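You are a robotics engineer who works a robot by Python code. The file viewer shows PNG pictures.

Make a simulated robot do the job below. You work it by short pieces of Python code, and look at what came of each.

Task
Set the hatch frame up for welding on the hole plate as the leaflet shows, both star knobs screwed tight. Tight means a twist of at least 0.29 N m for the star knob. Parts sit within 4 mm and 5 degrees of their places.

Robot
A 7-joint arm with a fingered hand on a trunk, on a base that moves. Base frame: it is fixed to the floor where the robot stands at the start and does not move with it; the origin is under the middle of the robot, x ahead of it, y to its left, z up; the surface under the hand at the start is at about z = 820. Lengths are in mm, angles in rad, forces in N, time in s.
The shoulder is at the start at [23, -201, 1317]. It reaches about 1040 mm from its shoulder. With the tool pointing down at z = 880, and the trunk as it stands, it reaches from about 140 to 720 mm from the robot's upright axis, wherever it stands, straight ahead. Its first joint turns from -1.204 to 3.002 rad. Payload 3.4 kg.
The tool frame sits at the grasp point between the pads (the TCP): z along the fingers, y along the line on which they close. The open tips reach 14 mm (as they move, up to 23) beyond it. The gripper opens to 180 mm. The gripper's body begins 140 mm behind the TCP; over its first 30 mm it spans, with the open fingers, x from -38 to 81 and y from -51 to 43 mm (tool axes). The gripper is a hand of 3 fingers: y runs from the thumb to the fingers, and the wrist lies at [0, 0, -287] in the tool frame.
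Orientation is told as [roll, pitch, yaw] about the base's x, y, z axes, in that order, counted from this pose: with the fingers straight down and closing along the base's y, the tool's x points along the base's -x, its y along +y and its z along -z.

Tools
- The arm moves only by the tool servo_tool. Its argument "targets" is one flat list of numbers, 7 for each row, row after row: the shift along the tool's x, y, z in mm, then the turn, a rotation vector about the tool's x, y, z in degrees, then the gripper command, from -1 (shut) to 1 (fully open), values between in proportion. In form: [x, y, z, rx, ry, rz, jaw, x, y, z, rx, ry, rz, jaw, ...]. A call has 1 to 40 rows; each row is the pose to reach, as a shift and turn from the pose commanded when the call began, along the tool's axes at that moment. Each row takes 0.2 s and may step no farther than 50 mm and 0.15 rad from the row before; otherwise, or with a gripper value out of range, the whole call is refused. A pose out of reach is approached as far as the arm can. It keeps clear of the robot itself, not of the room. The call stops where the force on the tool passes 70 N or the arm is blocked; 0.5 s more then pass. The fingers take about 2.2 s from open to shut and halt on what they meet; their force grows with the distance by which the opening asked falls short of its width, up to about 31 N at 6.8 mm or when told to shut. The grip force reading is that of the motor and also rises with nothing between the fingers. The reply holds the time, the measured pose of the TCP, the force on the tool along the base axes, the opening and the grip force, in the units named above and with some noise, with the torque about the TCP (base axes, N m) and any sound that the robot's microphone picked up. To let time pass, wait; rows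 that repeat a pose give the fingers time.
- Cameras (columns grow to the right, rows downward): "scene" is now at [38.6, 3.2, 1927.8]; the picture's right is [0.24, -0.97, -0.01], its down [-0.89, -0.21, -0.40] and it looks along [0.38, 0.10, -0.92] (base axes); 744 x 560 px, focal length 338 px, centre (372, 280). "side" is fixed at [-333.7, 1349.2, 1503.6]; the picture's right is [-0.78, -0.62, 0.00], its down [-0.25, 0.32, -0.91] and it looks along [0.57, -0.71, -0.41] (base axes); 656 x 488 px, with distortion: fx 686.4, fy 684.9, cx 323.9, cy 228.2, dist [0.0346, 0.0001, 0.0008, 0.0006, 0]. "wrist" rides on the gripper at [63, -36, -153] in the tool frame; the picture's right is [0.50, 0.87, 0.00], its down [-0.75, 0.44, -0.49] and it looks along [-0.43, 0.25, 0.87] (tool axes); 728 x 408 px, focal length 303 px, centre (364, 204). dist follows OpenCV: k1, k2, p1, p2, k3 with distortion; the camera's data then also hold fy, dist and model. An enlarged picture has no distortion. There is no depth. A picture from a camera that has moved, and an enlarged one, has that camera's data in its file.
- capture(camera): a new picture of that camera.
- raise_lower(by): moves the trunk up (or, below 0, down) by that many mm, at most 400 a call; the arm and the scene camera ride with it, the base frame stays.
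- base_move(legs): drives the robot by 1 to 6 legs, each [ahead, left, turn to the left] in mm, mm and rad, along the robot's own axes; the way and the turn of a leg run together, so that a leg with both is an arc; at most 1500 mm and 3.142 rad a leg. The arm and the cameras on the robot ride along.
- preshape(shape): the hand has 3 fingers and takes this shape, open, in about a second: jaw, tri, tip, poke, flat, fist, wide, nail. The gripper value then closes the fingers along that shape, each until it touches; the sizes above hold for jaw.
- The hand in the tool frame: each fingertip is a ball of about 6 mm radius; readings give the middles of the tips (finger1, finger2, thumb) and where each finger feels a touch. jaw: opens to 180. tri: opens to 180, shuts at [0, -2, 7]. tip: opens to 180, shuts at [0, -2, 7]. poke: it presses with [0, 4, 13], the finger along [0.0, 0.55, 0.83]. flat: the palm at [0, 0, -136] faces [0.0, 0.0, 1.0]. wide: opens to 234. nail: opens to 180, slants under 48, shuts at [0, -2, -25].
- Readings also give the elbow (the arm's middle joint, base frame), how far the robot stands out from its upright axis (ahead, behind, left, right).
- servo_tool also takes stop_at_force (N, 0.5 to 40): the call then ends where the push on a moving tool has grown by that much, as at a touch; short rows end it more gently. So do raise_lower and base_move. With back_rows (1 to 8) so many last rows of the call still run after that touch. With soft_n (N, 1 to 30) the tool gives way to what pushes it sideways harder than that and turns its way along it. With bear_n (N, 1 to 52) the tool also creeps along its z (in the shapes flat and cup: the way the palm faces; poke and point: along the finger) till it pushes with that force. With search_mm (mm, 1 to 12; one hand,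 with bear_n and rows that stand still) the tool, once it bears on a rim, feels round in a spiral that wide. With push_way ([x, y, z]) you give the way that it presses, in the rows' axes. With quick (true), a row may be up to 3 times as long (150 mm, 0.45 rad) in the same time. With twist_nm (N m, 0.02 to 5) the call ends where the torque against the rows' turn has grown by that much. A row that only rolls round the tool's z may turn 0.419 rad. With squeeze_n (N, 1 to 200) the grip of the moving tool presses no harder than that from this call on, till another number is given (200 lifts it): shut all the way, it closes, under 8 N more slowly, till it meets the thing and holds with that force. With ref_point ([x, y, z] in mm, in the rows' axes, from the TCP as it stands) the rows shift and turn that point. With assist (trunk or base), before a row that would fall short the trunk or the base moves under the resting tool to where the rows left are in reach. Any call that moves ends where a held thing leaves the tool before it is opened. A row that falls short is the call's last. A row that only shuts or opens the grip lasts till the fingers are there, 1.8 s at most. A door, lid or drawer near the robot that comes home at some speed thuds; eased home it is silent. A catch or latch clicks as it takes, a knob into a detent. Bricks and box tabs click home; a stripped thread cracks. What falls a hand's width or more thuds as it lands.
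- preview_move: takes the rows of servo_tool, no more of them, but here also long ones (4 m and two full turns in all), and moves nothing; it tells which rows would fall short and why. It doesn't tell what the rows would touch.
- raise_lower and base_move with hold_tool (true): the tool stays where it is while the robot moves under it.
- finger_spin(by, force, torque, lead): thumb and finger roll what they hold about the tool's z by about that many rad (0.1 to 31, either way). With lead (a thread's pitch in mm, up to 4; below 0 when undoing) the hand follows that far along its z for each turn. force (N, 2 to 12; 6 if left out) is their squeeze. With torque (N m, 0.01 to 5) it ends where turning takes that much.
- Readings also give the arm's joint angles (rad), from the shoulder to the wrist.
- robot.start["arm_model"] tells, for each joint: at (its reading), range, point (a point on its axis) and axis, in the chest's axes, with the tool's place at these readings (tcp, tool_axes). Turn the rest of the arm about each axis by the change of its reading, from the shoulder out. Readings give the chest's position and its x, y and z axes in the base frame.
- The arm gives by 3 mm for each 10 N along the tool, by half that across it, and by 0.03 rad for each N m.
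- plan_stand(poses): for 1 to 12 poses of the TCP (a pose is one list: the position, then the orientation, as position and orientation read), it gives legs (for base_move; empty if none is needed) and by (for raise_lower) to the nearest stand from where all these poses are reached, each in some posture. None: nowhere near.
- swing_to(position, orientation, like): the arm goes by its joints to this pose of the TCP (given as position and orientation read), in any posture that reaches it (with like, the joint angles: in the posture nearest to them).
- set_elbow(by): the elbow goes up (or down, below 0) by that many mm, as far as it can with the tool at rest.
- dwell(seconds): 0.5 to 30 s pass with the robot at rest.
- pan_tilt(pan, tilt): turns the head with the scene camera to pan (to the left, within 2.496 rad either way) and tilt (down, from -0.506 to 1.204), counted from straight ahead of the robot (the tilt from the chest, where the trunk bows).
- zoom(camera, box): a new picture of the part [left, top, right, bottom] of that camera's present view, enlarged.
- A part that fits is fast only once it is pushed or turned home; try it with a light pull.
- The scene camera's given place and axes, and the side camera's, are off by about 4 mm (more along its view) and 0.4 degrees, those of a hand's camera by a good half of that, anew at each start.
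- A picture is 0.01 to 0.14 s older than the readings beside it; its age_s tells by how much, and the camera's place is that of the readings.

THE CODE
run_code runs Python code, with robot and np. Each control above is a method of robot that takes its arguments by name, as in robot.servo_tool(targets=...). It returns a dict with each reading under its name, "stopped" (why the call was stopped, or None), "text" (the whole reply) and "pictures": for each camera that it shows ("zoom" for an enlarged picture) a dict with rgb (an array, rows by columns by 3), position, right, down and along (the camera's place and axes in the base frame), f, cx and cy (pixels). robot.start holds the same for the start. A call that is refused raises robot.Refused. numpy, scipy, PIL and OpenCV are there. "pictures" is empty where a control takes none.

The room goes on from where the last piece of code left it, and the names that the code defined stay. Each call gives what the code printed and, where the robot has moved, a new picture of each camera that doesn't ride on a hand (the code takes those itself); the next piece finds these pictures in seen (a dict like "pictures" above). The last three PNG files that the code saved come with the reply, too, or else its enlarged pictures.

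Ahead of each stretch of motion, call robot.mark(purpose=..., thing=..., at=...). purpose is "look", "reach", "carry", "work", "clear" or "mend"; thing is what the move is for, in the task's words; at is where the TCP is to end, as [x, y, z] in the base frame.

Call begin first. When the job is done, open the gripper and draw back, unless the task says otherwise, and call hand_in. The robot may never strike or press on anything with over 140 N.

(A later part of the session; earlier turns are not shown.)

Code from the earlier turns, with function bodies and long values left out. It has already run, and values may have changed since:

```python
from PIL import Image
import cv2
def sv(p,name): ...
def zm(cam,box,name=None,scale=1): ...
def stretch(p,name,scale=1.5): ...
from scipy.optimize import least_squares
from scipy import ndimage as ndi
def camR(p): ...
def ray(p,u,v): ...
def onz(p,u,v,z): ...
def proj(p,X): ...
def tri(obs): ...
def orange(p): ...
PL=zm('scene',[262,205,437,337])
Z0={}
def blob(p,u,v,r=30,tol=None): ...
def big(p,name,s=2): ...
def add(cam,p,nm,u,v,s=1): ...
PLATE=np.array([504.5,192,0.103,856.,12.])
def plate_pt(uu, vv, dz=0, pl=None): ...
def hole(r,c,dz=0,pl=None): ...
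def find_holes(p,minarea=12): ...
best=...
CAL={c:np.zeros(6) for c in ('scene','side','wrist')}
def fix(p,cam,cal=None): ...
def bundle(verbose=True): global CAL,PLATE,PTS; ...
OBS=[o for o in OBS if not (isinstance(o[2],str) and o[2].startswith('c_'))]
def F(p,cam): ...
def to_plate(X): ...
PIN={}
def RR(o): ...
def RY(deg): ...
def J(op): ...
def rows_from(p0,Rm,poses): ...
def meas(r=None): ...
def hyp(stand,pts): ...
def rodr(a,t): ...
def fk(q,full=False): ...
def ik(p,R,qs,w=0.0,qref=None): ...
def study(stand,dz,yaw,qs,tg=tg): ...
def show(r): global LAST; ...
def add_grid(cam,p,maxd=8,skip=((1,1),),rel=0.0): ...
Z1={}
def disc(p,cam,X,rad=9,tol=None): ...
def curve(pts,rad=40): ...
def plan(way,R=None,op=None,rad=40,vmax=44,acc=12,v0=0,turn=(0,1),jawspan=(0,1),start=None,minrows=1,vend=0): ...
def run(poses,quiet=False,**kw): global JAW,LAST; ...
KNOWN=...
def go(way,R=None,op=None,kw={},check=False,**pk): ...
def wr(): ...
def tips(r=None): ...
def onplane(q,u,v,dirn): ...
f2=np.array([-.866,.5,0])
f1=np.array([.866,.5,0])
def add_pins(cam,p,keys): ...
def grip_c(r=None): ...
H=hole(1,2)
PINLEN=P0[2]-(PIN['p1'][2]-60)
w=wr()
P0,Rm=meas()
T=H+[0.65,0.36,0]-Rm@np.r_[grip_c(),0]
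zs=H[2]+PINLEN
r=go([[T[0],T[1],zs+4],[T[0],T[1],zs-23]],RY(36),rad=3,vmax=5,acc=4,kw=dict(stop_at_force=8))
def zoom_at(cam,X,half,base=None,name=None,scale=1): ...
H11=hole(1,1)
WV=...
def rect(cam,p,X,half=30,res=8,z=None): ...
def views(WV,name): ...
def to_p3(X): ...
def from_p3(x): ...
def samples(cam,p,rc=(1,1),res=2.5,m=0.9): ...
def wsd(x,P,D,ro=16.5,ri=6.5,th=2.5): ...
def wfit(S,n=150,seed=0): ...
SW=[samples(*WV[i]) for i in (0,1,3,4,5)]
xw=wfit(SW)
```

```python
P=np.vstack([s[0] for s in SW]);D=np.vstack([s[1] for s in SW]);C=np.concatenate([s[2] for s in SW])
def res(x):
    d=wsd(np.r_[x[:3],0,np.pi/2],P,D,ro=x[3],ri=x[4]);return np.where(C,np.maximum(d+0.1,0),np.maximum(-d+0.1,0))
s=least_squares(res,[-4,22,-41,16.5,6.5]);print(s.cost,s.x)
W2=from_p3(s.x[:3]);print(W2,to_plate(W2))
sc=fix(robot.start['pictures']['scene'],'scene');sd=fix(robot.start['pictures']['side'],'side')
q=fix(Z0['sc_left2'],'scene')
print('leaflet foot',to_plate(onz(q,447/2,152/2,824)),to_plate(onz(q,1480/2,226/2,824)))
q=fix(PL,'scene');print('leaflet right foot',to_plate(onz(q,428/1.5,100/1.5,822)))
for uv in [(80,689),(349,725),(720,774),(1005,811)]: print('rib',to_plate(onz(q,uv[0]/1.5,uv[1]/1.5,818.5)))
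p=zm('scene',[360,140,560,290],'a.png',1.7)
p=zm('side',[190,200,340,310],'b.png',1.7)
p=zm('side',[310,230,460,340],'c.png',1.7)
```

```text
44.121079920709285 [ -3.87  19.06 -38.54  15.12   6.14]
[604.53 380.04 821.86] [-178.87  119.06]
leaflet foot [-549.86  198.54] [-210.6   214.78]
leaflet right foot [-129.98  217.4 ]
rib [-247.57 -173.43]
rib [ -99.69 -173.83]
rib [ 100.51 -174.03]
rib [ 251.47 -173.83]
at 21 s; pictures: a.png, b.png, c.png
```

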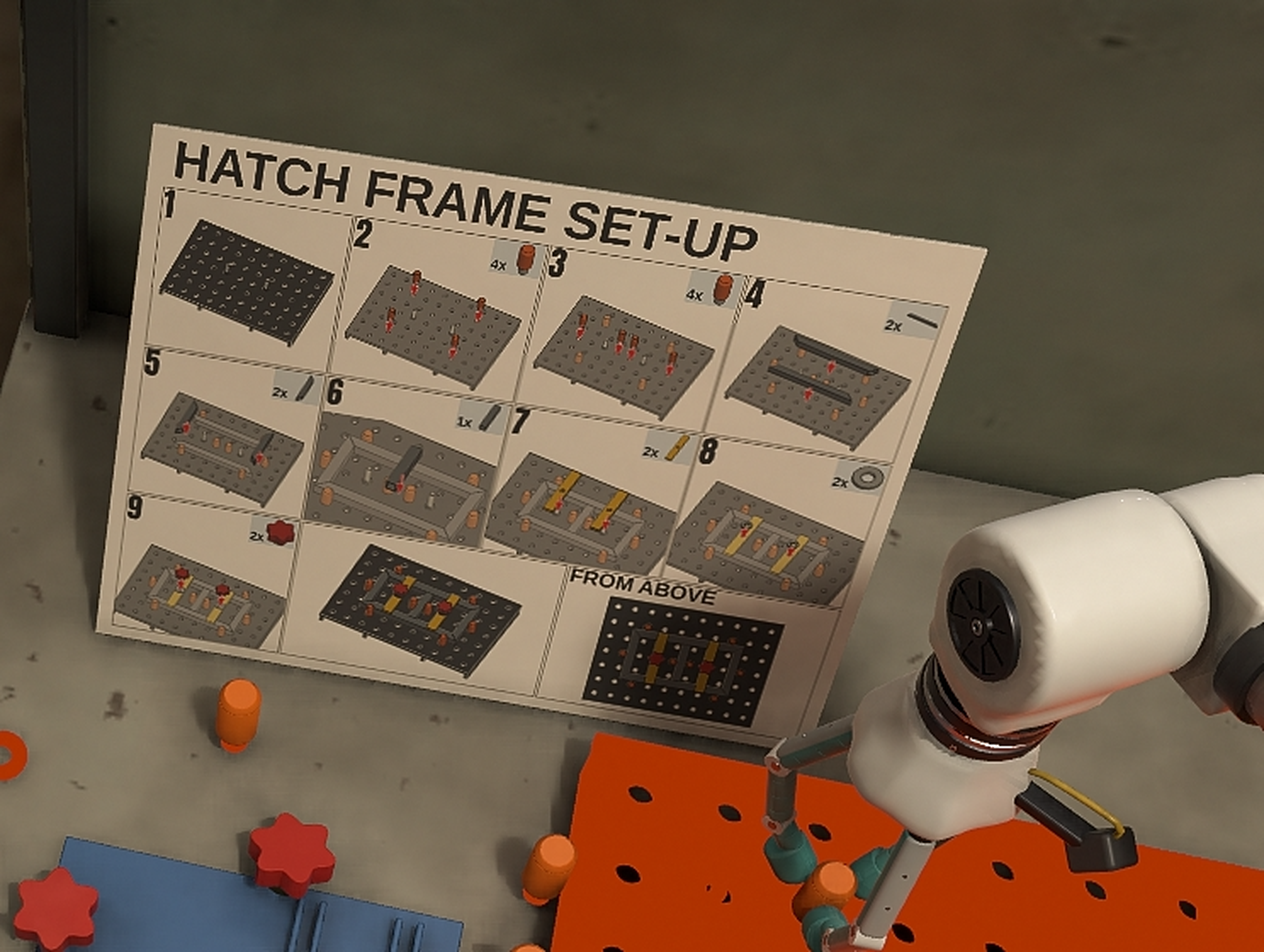

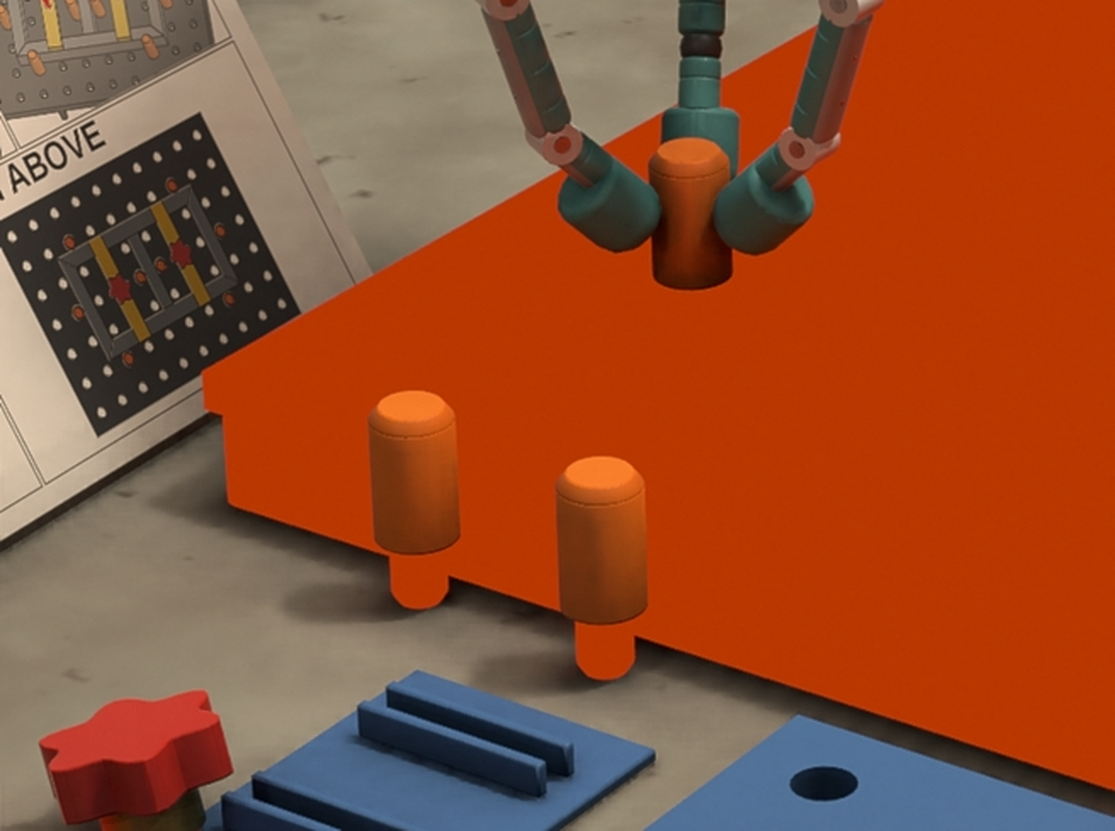

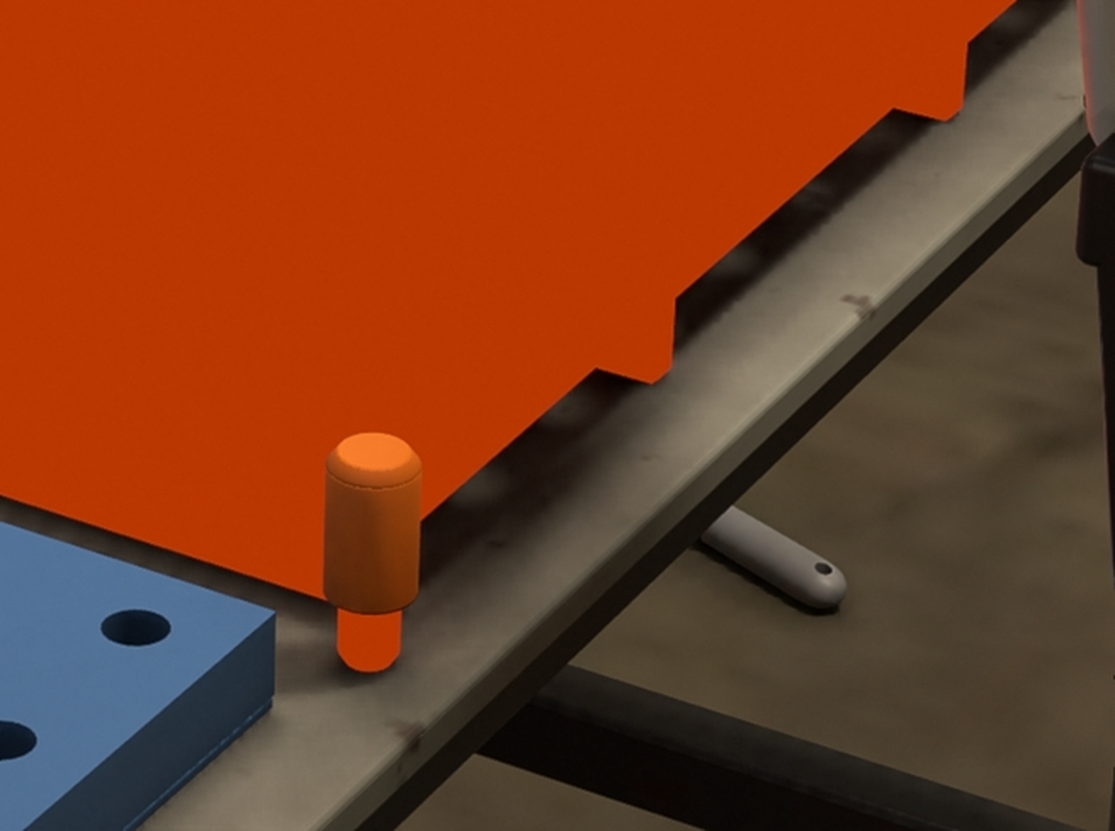

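```python
import matplotlib;matplotlib.use('Agg');import matplotlib.pyplot as plt
fig,ax=plt.subplots(2,5,figsize=(15,6))
def resC(x):
    d=wsd(np.r_[x[:2],1.25,0,np.pi/2],P,D,ro=16.3,ri=6.4);return np.where(C,np.maximum(d+0.1,0),np.maximum(-d+0.1,0))
best=min((least_squares(resC,[a,b]) for a in range(-20,21,5) for b in range(-20,21,5)),key=lambda s:s.cost);print('on top',best.cost,best.x)
for row,(xx,ro,ri) in enumerate([(np.r_[s.x[:3],0,np.pi/2],s.x[3],s.x[4]),(np.r_[best.x,1.25,0,np.pi/2],16.3,6.4)]):
    for i,(P_,D_,C_) in enumerate(SW):
        d=wsd(xx,P_,D_,ro,ri);bad=(d<0)!=C_
        ax[row,i].scatter(P_[:,0],P_[:,1],c=np.where(C_,'orange','k'),s=14);ax[row,i].scatter(P_[bad,0],P_[bad,1],c='b',marker='x',s=14);ax[row,i].set_aspect('equal')
plt.tight_layout();plt.savefig('a.png',dpi=80)
```

```text
Traceback (most recent call last):
  File "code28", line 1, in <module>
    import matplotlib;matplotlib.use('Agg');import matplotlib.pyplot as plt
    ^^^^^^^^^^^^^^^^^
ModuleNotFoundError: No module named 'matplotlib'
at 21 s; pictures: none, as the robot has not moved
```

```python
def resC(x):
    d=wsd(np.r_[x[:2],1.25,0,np.pi/2],P,D,ro=16.3,ri=6.4);return np.where(C,np.maximum(d+0.1,0),np.maximum(-d+0.1,0))
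best=min((least_squares(resC,[a,b]) for a in range(-20,21,5) for b in range(-20,21,5)),key=lambda s:s.cost);print('on top',best.cost,best.x)
im=np.full((720,1200,3),255,np.uint8)
for row,(xx,ro,ri) in enumerate([(np.r_[s.x[:3],0,np.pi/2],s.x[3],s.x[4]),(np.r_[best.x,1.25,0,np.pi/2],16.3,6.4),(xw,16.5,6.5)]):
    for i,(P_,D_,C_) in enumerate(SW):
        d=wsd(xx,P_,D_,ro,ri);bad=(d<0)!=C_;print(row,i,bad.sum(),end=' | ')
        for pp,c,b in zip(P_,C_,bad):
            cv2.circle(im,(int(120+240*i+pp[0]*14),int(120+240*row-pp[1]*14)),3,(0,0,255) if b else ((255,128,0) if c else (0,0,0)),-1)
    print()
Image.fromarray(im).save('a.png')
```

```text
on top 154.77193731559078 [ 7.15 -2.37]
0 0 10 | 0 1 4 | 0 2 11 | 0 3 14 | 0 4 5 | 
1 0 27 | 1 1 52 | 1 2 129 | 1 3 54 | 1 4 55 | 
2 0 21 | 2 1 33 | 2 2 59 | 2 3 22 | 2 4 33 |
at 21 s; pictures: a.png
```

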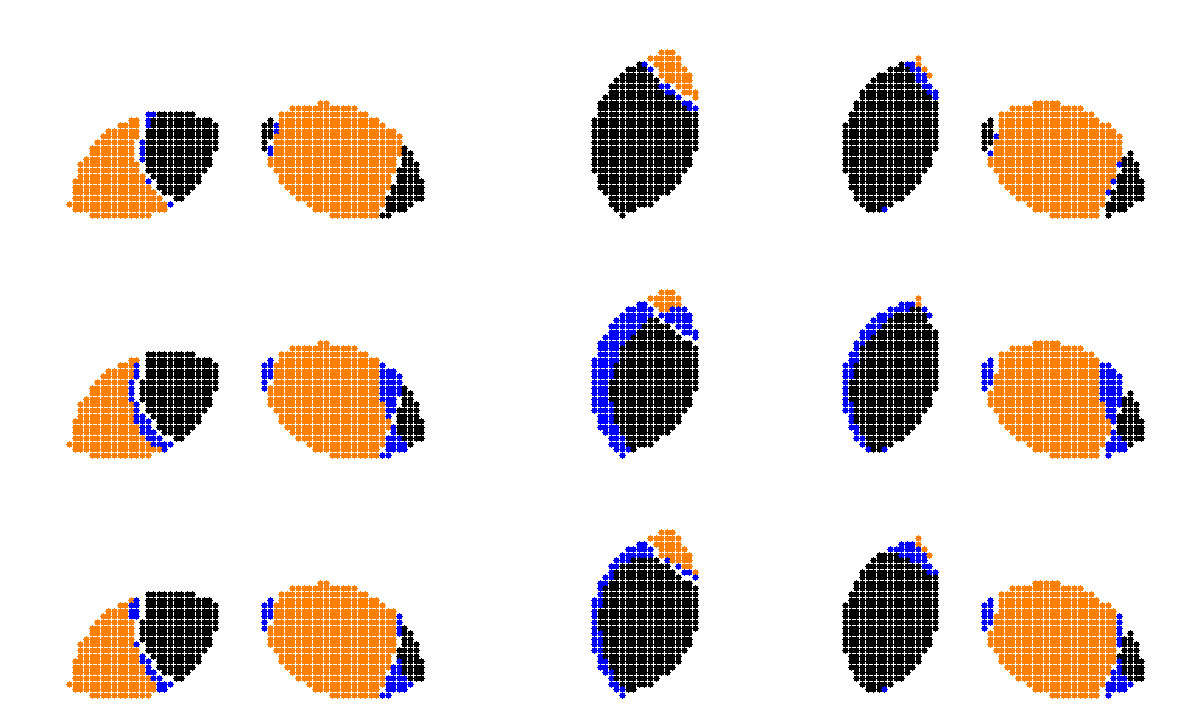

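```python
P0,Rm=meas()
zs_=zoom_at('side',P0,30,name='a.png',scale=2)
ps=fix(zs_,'side')
im=np.array(Image.open('a.png')).copy()
for dirn in (f1,f2):
    for rr in range(10,61,10):
        for zz in range(-20,31,10):
            c=proj(ps,P0+Rm@(dirn*rr+np.array([0,0,zz])))[0]*2
            cv2.circle(im,(int(c[0]),int(c[1])),5 if zz==0 else 3,(255,255,255) if rr!=30 else (255,255,0),-1)
for t in tips():
    c=proj(ps,t)[0]*2;cv2.circle(im,(int(c[0]),int(c[1])),int(6*2*ps['f']/np.linalg.norm(t-ps['position'])),(0,0,255),2)
Image.fromarray(im).save('a.png')
pb=zm('scene',[500,190,700,280],'b.png',1.7)
pc=zm('side',[200,130,350,240],'c.png',1.7)
```

```text
at 21 s; pictures: a.png, b.png, c.png
```

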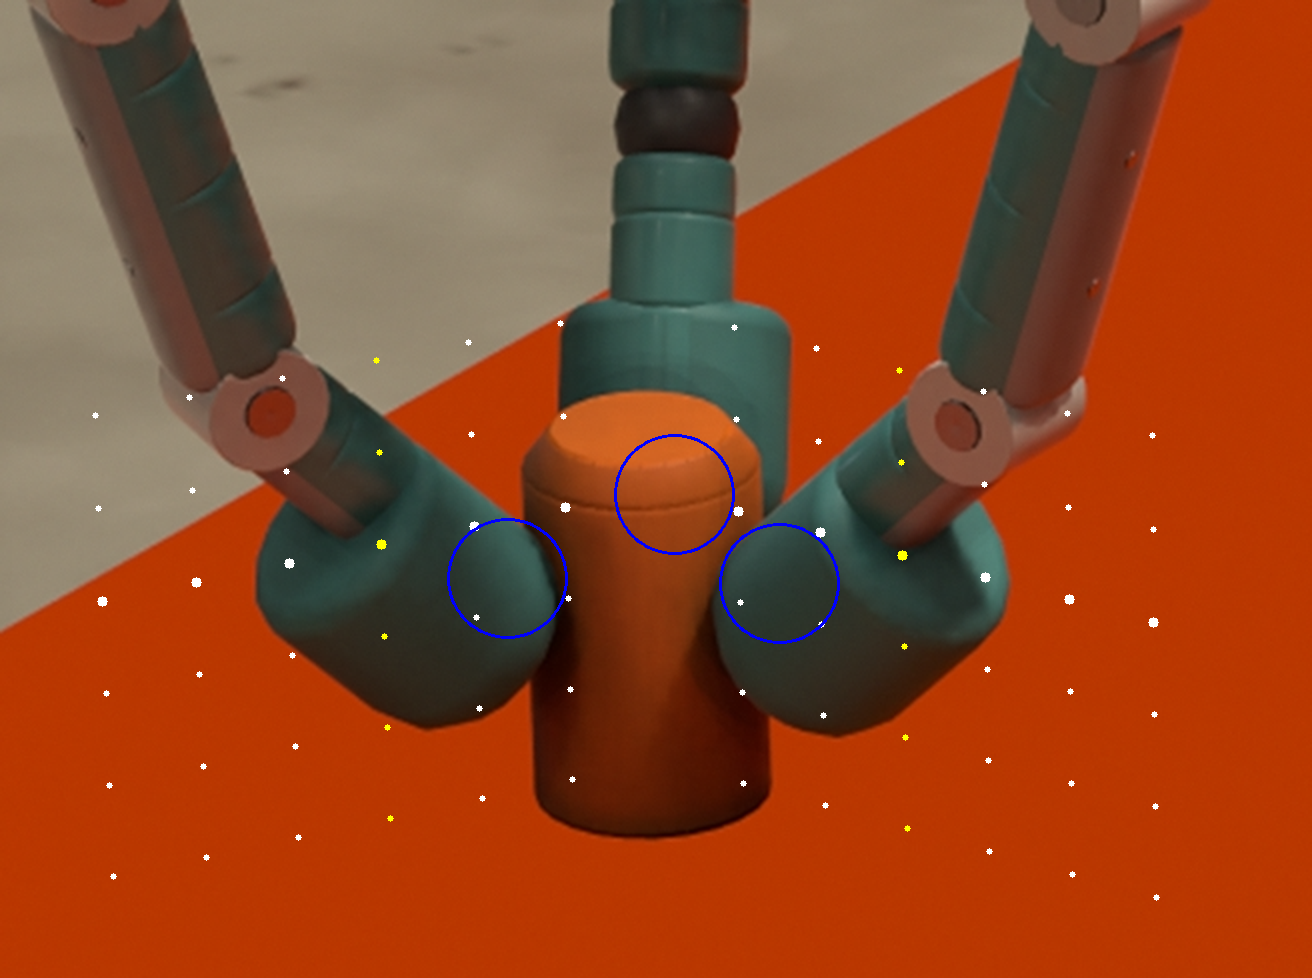

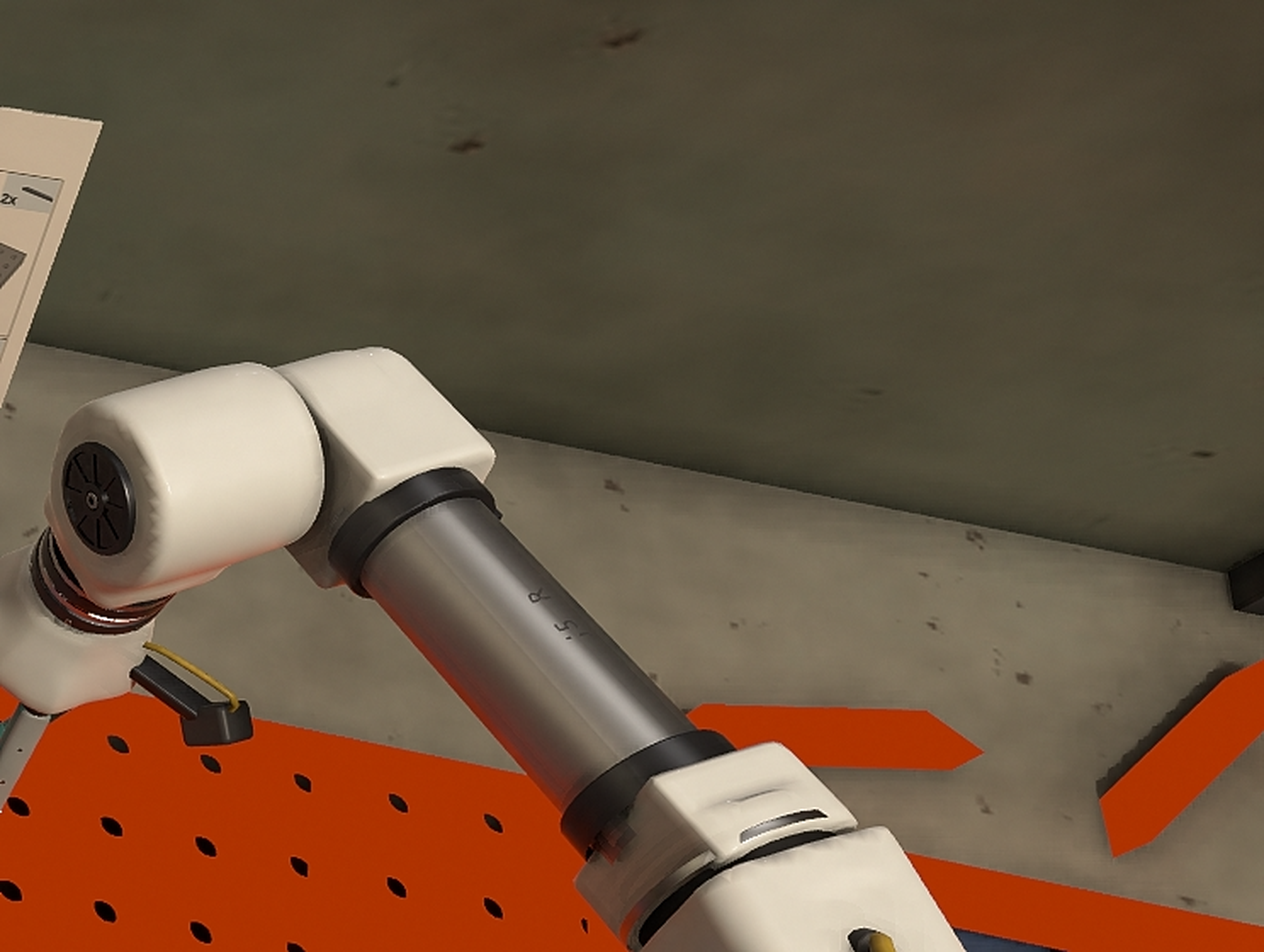

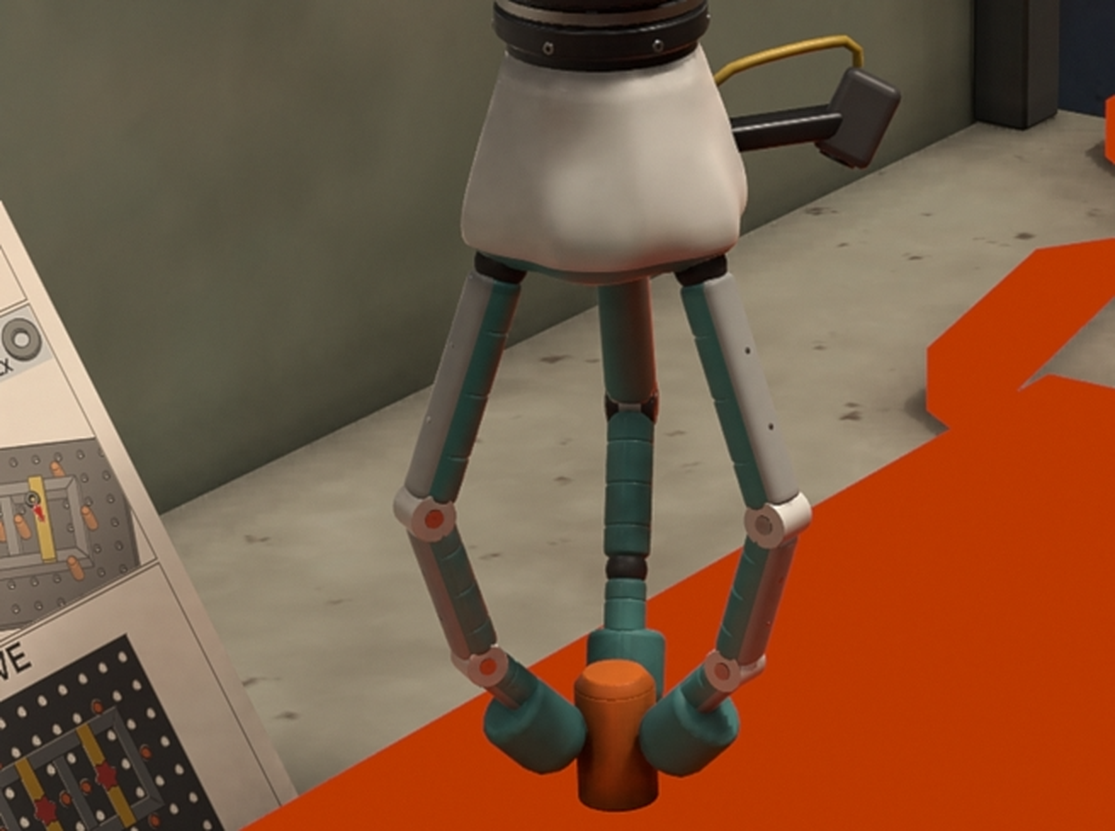

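```python
ZT=PLATE[3]+6-42
q=fix(pb,'scene')
print('wall',[to_plate(onz(q,u/1.7,v/1.7,ZT)) for u,v in [(30,343),(600,452),(1228,573)]])
q2=fix(pc,'side');print('wall',[to_plate(onz(q2,u/1.7,v/1.7,ZT)) for u,v in [(165,513),(975,124)]])
bundle(False);print(PLATE,CAL['wrist'][:3],np.degrees(CAL['wrist'][3:]))
for k in PIN: PIN[k]=PTS[k].copy()
X=PIN['p2'];print(X,to_plate(X))
P0,Rm=meas()
robot.mark(purpose='clear',thing='stop pin',at=[float(P0[0]),float(P0[1]),950.])
r=run([(P0,Rm,J(40))])
robot.mark(purpose='reach',thing='stop pin',at=[float(X[0]),float(X[1]),882.])
P0,Rm=meas()
r=go([[P0[0],P0[1],950],[X[0],X[1],950],[X[0],X[1],906]],RY(66),op=36,rad=[22,30],turn=(0.15,0.8),jawspan=(0.3,0.9),check=True)
w=wr();big(w,'a.png')
d=disc(w,'wrist',X);print(d, onz(fix(w,'wrist'),d[0],d[1],X[2])-X if d else None)
WV.append(('wrist',w))
```

```text
wall [array([-83.93, 430.87]), array([256.1 , 431.53]), array([611.41, 431.59])]
wall [array([ 54.72, 429.52]), array([605.76, 428.76])]
[505.17 190.71   0.11 853.91  12.  ] [0.63 1.01 0.09] [-0.17  0.04  0.2 ]
[568.97 466.84 877.43] [-267.78   92.79]
t 22.9 pos [591.9 324.5 893. ] ori [-0.06  0.06 36.04] F [-0.7, -0.5, 0.4] T [-0.01, 0.02, -0.03] op 39.7 gf 0.0 stop None
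   >> ['mean force: [-0.53, -0.08, 0.16]']
t 25.3 pos [569.6 465.9 903.5] ori [ 0.29 -0.06 65.78] F [0.0, -0.2, 0.2] T [-0.02, 0.04, 0.01] op 35.1 gf 0.2 stop None
None None
at 25 s; pictures: scene, side, a.png
```

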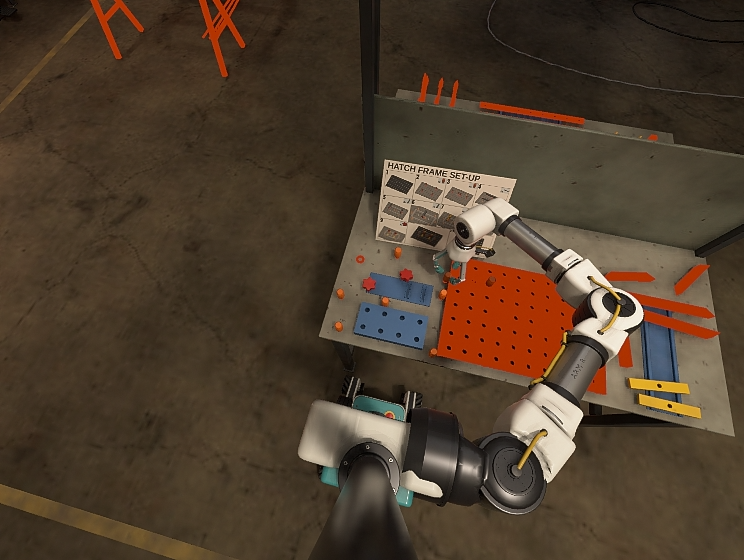

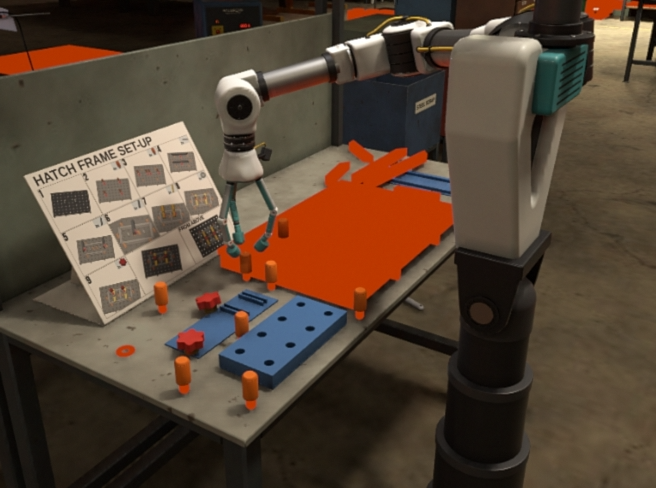

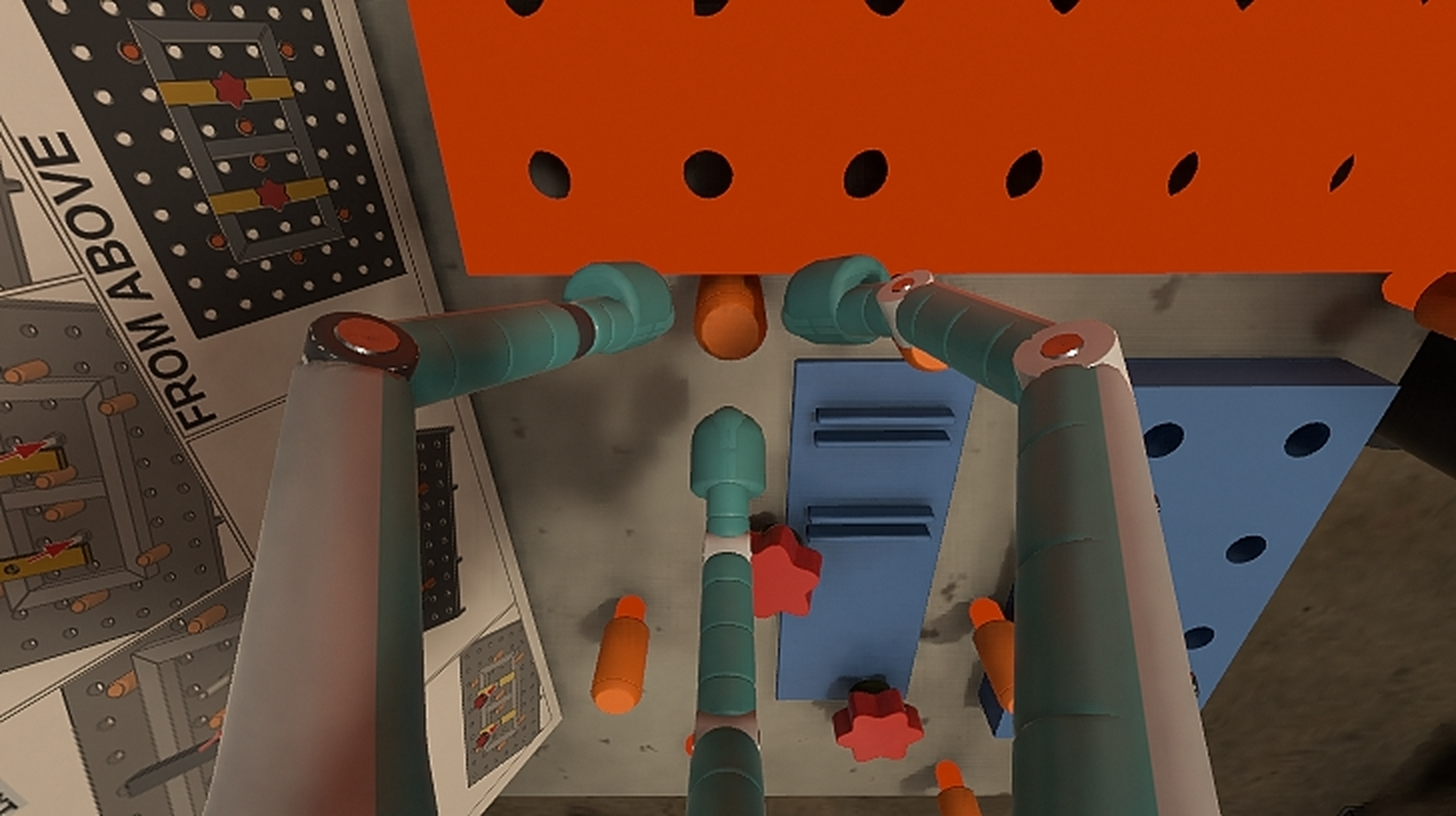

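```python
KNOWN.add('mean force');KNOWN.add('touch')
def disc(p,cam,X,rad=9,tol=None):
    q=fix(p,cam);c=proj(q,X)[0]
    th=np.linspace(0,2*np.pi,40);ring=proj(q,X+np.c_[np.cos(th),np.sin(th),0*th]*rad)
    rpx=np.abs(ring-c).max();h,w=p['rgb'].shape[:2]
    if not(rpx<c[0]<w-rpx and rpx<c[1]<h-rpx): return None
    a=cv2.GaussianBlur(p['rgb'].astype(float),(0,0),0.6)
    u,v=int(c[0]),int(c[1]);ref=np.median(a[v-2:v+3,u-2:u+3].reshape(-1,3),axis=0)
    if not(ref[0]>100 and ref[0]>1.4*ref[1] and ref[1]>40): return None
    Ae=cv2.contourArea(ring.astype(np.float32));best=None
    d=np.linalg.norm((a-ref)*[0.7,1,1],axis=2)
    for t in ([tol] if tol else (8,10,12,14,17,20)):
        lab,n=ndi.label(d<t);m=ndi.binary_fill_holes(lab==lab[v,u]);y,x=np.nonzero(m)
        o=(x.mean()+.5,y.mean()+.5,m.sum()/Ae)
        if best is None or abs(o[2]-0.98)<abs(best[2]-0.98): best=o
    return best
d=disc(w,'wrist',X);print(d);Xw=onz(fix(w,'wrist'),d[0],d[1],X[2]);print(Xw-X)
add_grid('wrist',w)
T=Xw-RY(66)@np.array([-0.3,0.8,0])
r=go([[T[0],T[1],890],[T[0],T[1],876]],RY(66),rad=3,vmax=5,acc=4,kw=dict(stop_at_force=3))
print(r['text']);print(tips())
zoom_at('side',meas()[0],35,name='a.png',scale=1.5);zm('wrist',[270,110,470,270],'b.png',1.3)
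```

```text
(np.float64(365.6032967032967), np.float64(161.07802197802198), np.float64(0.7871458270391646))
[ 0.63 -3.64  0.  ]
wrist holes 6 of 8 [ 0.04 -1.36] [0.51 0.16]
t 27.1 pos [570.5 464.2 875.4] ori [-0.34  0.   65.89] F [-0.2, -0.7, 0.5] T [-0.02, 0.04, 0.01] op 35.1 gf 0.1 stop None
t: 27.1
position: [570.5, 464.2, 875.4]
orientation: [-0.006, 0.0, 1.15]
contact_force: [-0.2, -0.7, 0.5]
wrist_torque: [-0.02, 0.04, 0.01]
opening: 35.1
gripper_force: 0.1
shape: jaw
fingertips: [[20.1, 12.5, 7.3], [-21.1, 12.8, 8.4], [-0.3, -25.2, 6.9]]
touch: [[20.2, 14.1, 15.5], -, -]
joint angles: [1.407, 0.618, -1.716, 1.398, -1.681, 1.306, 1.328]
elbow: [376.9, 176.0, 1265.4]
joints allow a turn about the tool's z of: [1.745, -4.189]
trunk travel left (down, up): [-430.0, 113.0]
robot x, y, heading: [-9.0, 538.9, 0.104]
stands out: [667.0, 266.0, 258.0, 481.0]
chest position: [-1.2, 534.0, 1324.4]
chest axes: [[0.9947, 0.1019, -0.0109], [-0.1019, 0.9948, 0.0039], [0.0113, -0.0028, 0.9999]]
head pan, tilt: [0.239, 1.162]
[[550.92 450.94 868.03]
 [567.48 488.67 866.92]
 [593.66 454.16 868.65]]
at 27 s; pictures: scene, side, a.png, b.png
```

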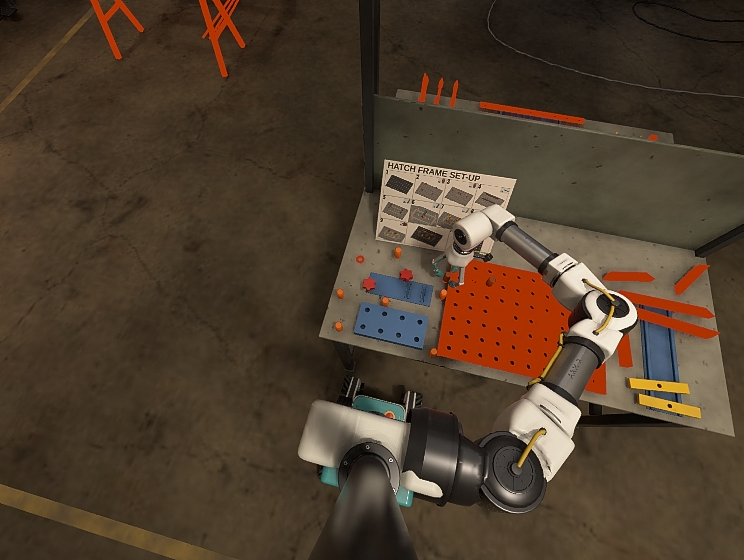

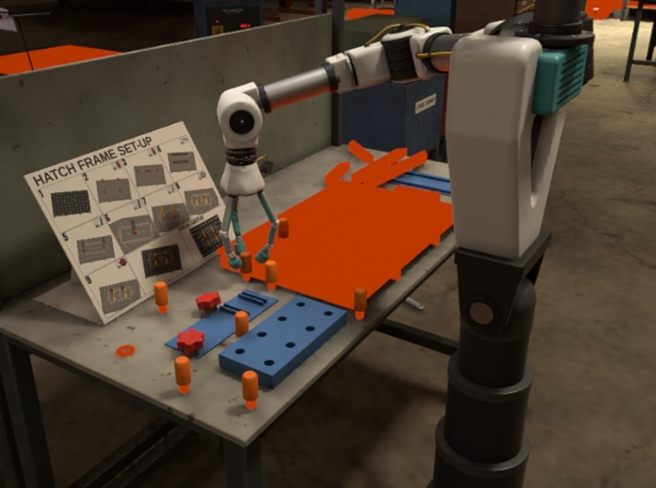

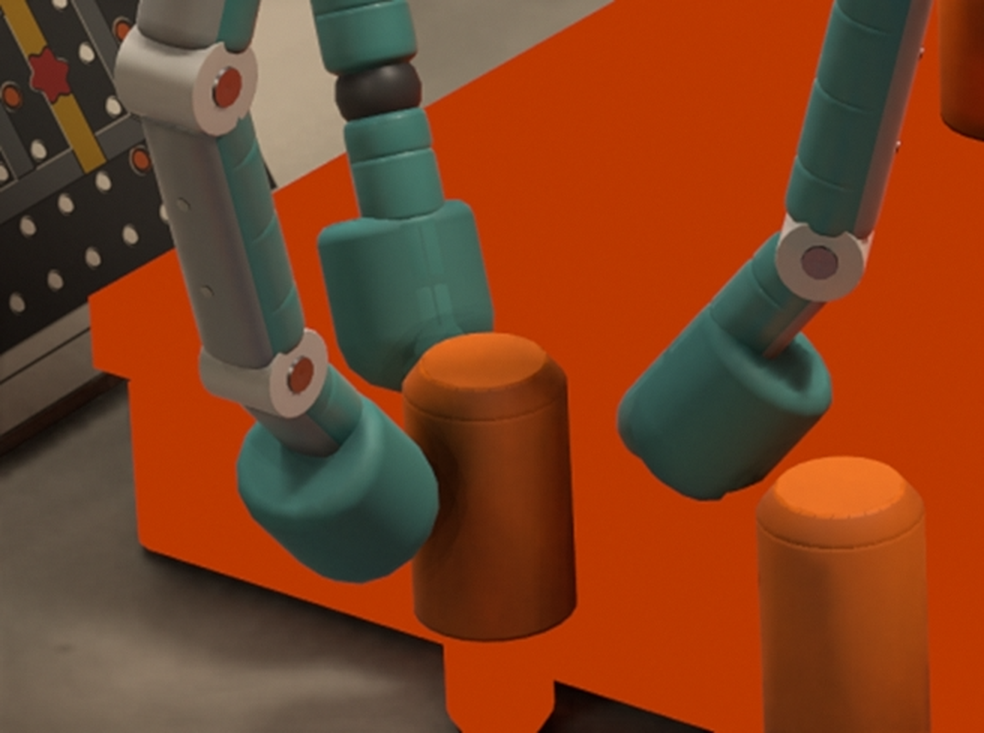

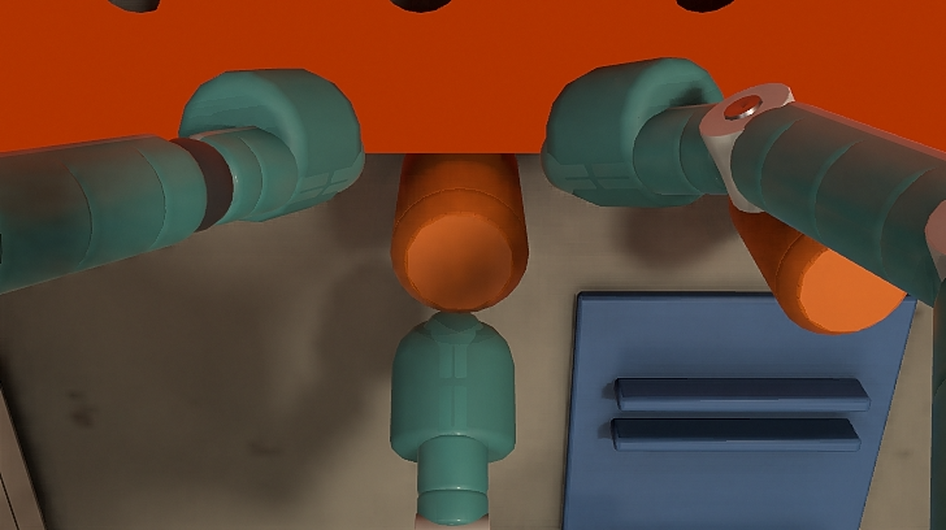

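```python
def grasp(dz=0,sq=15):
    P0,Rm=meas();r=run([(P0+[0,0,dz],Rm,-1.0)],squeeze_n=sq);print('  touch',r.get('touch'),'gc',grip_c());return r
def carry_pin(k,h,yaw,zc=975):
    global PINLEN,H
    gc=grip_c();H=hole(*h);P0,Rm=meas();PINLEN=P0[2]-(PIN[k][2]-60)
    robot.mark(purpose='carry',thing='stop pin',at=[float(H[0]),float(H[1]),float(H[2]+PINLEN-20)])
    T=H-RY(yaw)@np.r_[gc,0];T[2]=H[2]+PINLEN+8
    r=go([[P0[0],P0[1],zc],[T[0],T[1],zc],T],RY(yaw),rad=[35,35],turn=(0.15,0.85),check=True)
    print('  gc',grip_c(),'len',PINLEN)
def grid_off(w,skip=()):
    n0=len(OBS);add_grid('wrist',w,skip=((1,1),)+tuple(skip));q=fix(w,'wrist');P0,_=meas()
    ds=[];ws=[]
    for o in OBS[n0:]:
        Hh=hole(o[2][1],o[2][2]);ds.append(onz(q,o[3],o[4],PLATE[3])[:2]-Hh[:2]);ws.append(1/(60+np.linalg.norm(Hh[:2]-P0[:2]))**2)
    return np.r_[np.average(ds,axis=0,weights=ws),0] if len(ds)>=2 else np.zeros(3)
r=grasp(dz=1.0)
assert 19<r['opening']<25
carry_pin('p2',(1,7),66)
w=wr();off=grid_off(w,[(1,7)]);print(off)
zm('wrist',[270,110,470,270],'b.png',1.3);zoom_at('side',meas()[0],35,name='a.png',scale=1.3)
```

```text
t 28.4 pos [570.8 464.4 875.4] ori [-0.34 -0.17 65.78] F [-1.0, 0.1, 0.3] T [0.01, 0.01, 0.02] op 19.5 gf 11.1 stop None
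  touch [[9.7, 6.0, 7.2], [-11.6, 7.0, 7.0], [-0.1, -10.4, 5.4]] gc [-1.02  2.07]
t 32.1 pos [621.4  74.8 929.2] ori [ 0.    0.11 66.23] F [1.1, 1.0, -1.3] T [0.0, 0.02, -0.03] op 19.3 gf 15.0 stop None
  gc [-1.77  1.79] len 57.96937598345039
wrist holes 18 of 19 [ 0.26 -1.05] [0.18 0.23]
[ 0.22 -1.08  0.  ]
at 32 s; pictures: scene, side, b.png, a.png
```

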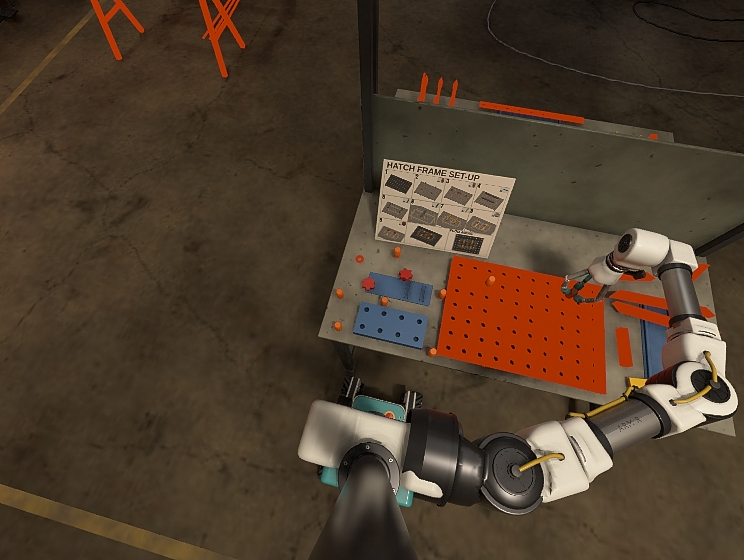

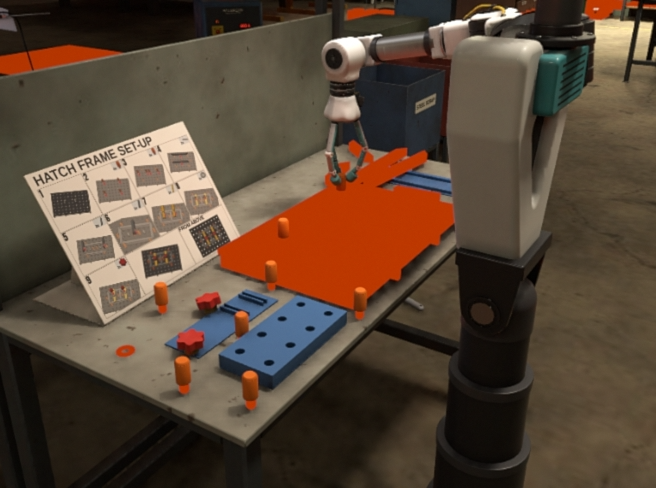

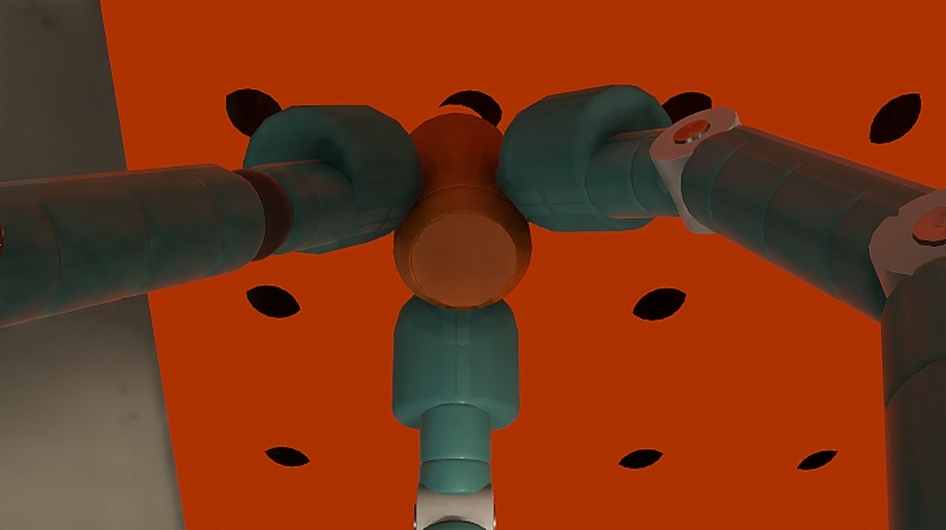

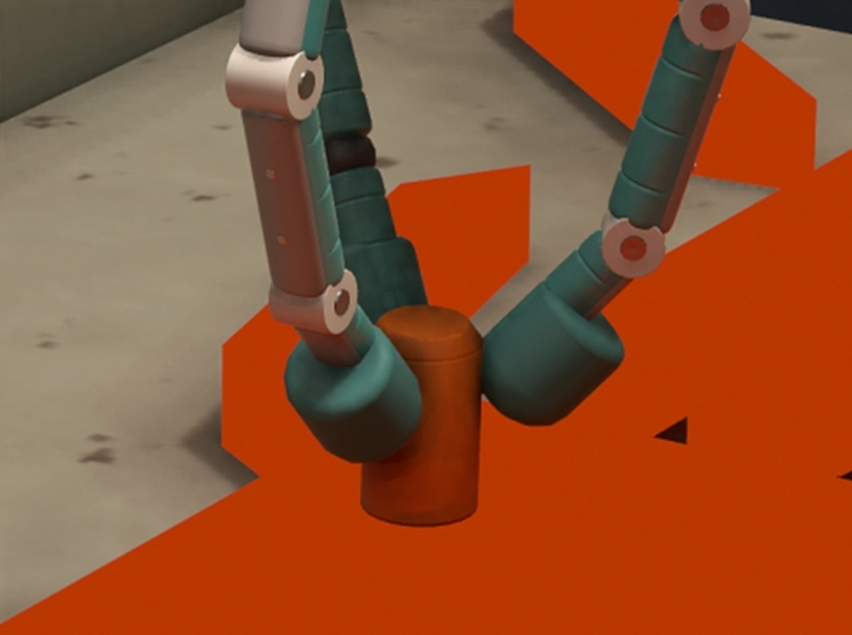

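```python
pw_=fix(zm('wrist',[270,110,470,270]),'wrist');ps=fix(zoom_at('side',meas()[0],35),'side')
top,e=tri([(pw_,461/1.3,256/1.3),(ps,427/1.3,325/1.3)])
bot,e2=tri([(pw_,457/1.3,(113+43)/1.3),(ps,419.5/1.3,507/1.3)])
P0,Rm=meas();print(top,e,bot,e2,Rm.T@(top-P0),Rm.T@(bot-P0))
tip=bot+(bot-top)*0.5;print('tip',tip,'hole',H+off)
def insert(tipxy,off,yaw):
    P0,Rm=meas();T=P0.copy();T[:2]+=(H+off)[:2]-tipxy[:2];zs=H[2]+PINLEN
    r=go([[T[0],T[1],zs+4],[T[0],T[1],zs-23]],RY(yaw),rad=3,vmax=5,acc=4,kw=dict(stop_at_force=8))
    print('  expected seat z',zs-20);return r
r=insert(0.7*tip+0.3*top,off,66)
zm('wrist',[270,110,470,270],'b.png',1.0);zoom_at('side',meas()[0],35,name='a.png',scale=1.0)
```

```text
[620.28  76.23 928.34] [0.1, 0.1] [621.96  74.11 887.81] [0.8, 0.8] [-0.86  1.6   0.86] [ 0.32 -0.79 41.39]
tip [622.8   73.06 867.54] hole [618.1   75.97 859.91]
t 34.6 pos [618.5  75.6 900. ] ori [ 0.    0.23 66.23] F [-0.5, -1.9, 1.4] T [-0.05, 0.01, -0.01] op 19.0 gf 15.4 stop stopped in row 8: the force on the tool changed by as much as was asked; the commanded pose now lies on the row's line, as far along as the tool got
   >> ["stopped in row 8: the force on the tool changed by as much as was asked; the commanded pose now lies on the row's line, as far along as the tool got"]
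  expected seat z 897.8813196751726
at 35 s; pictures: scene, side, b.png, a.png
```

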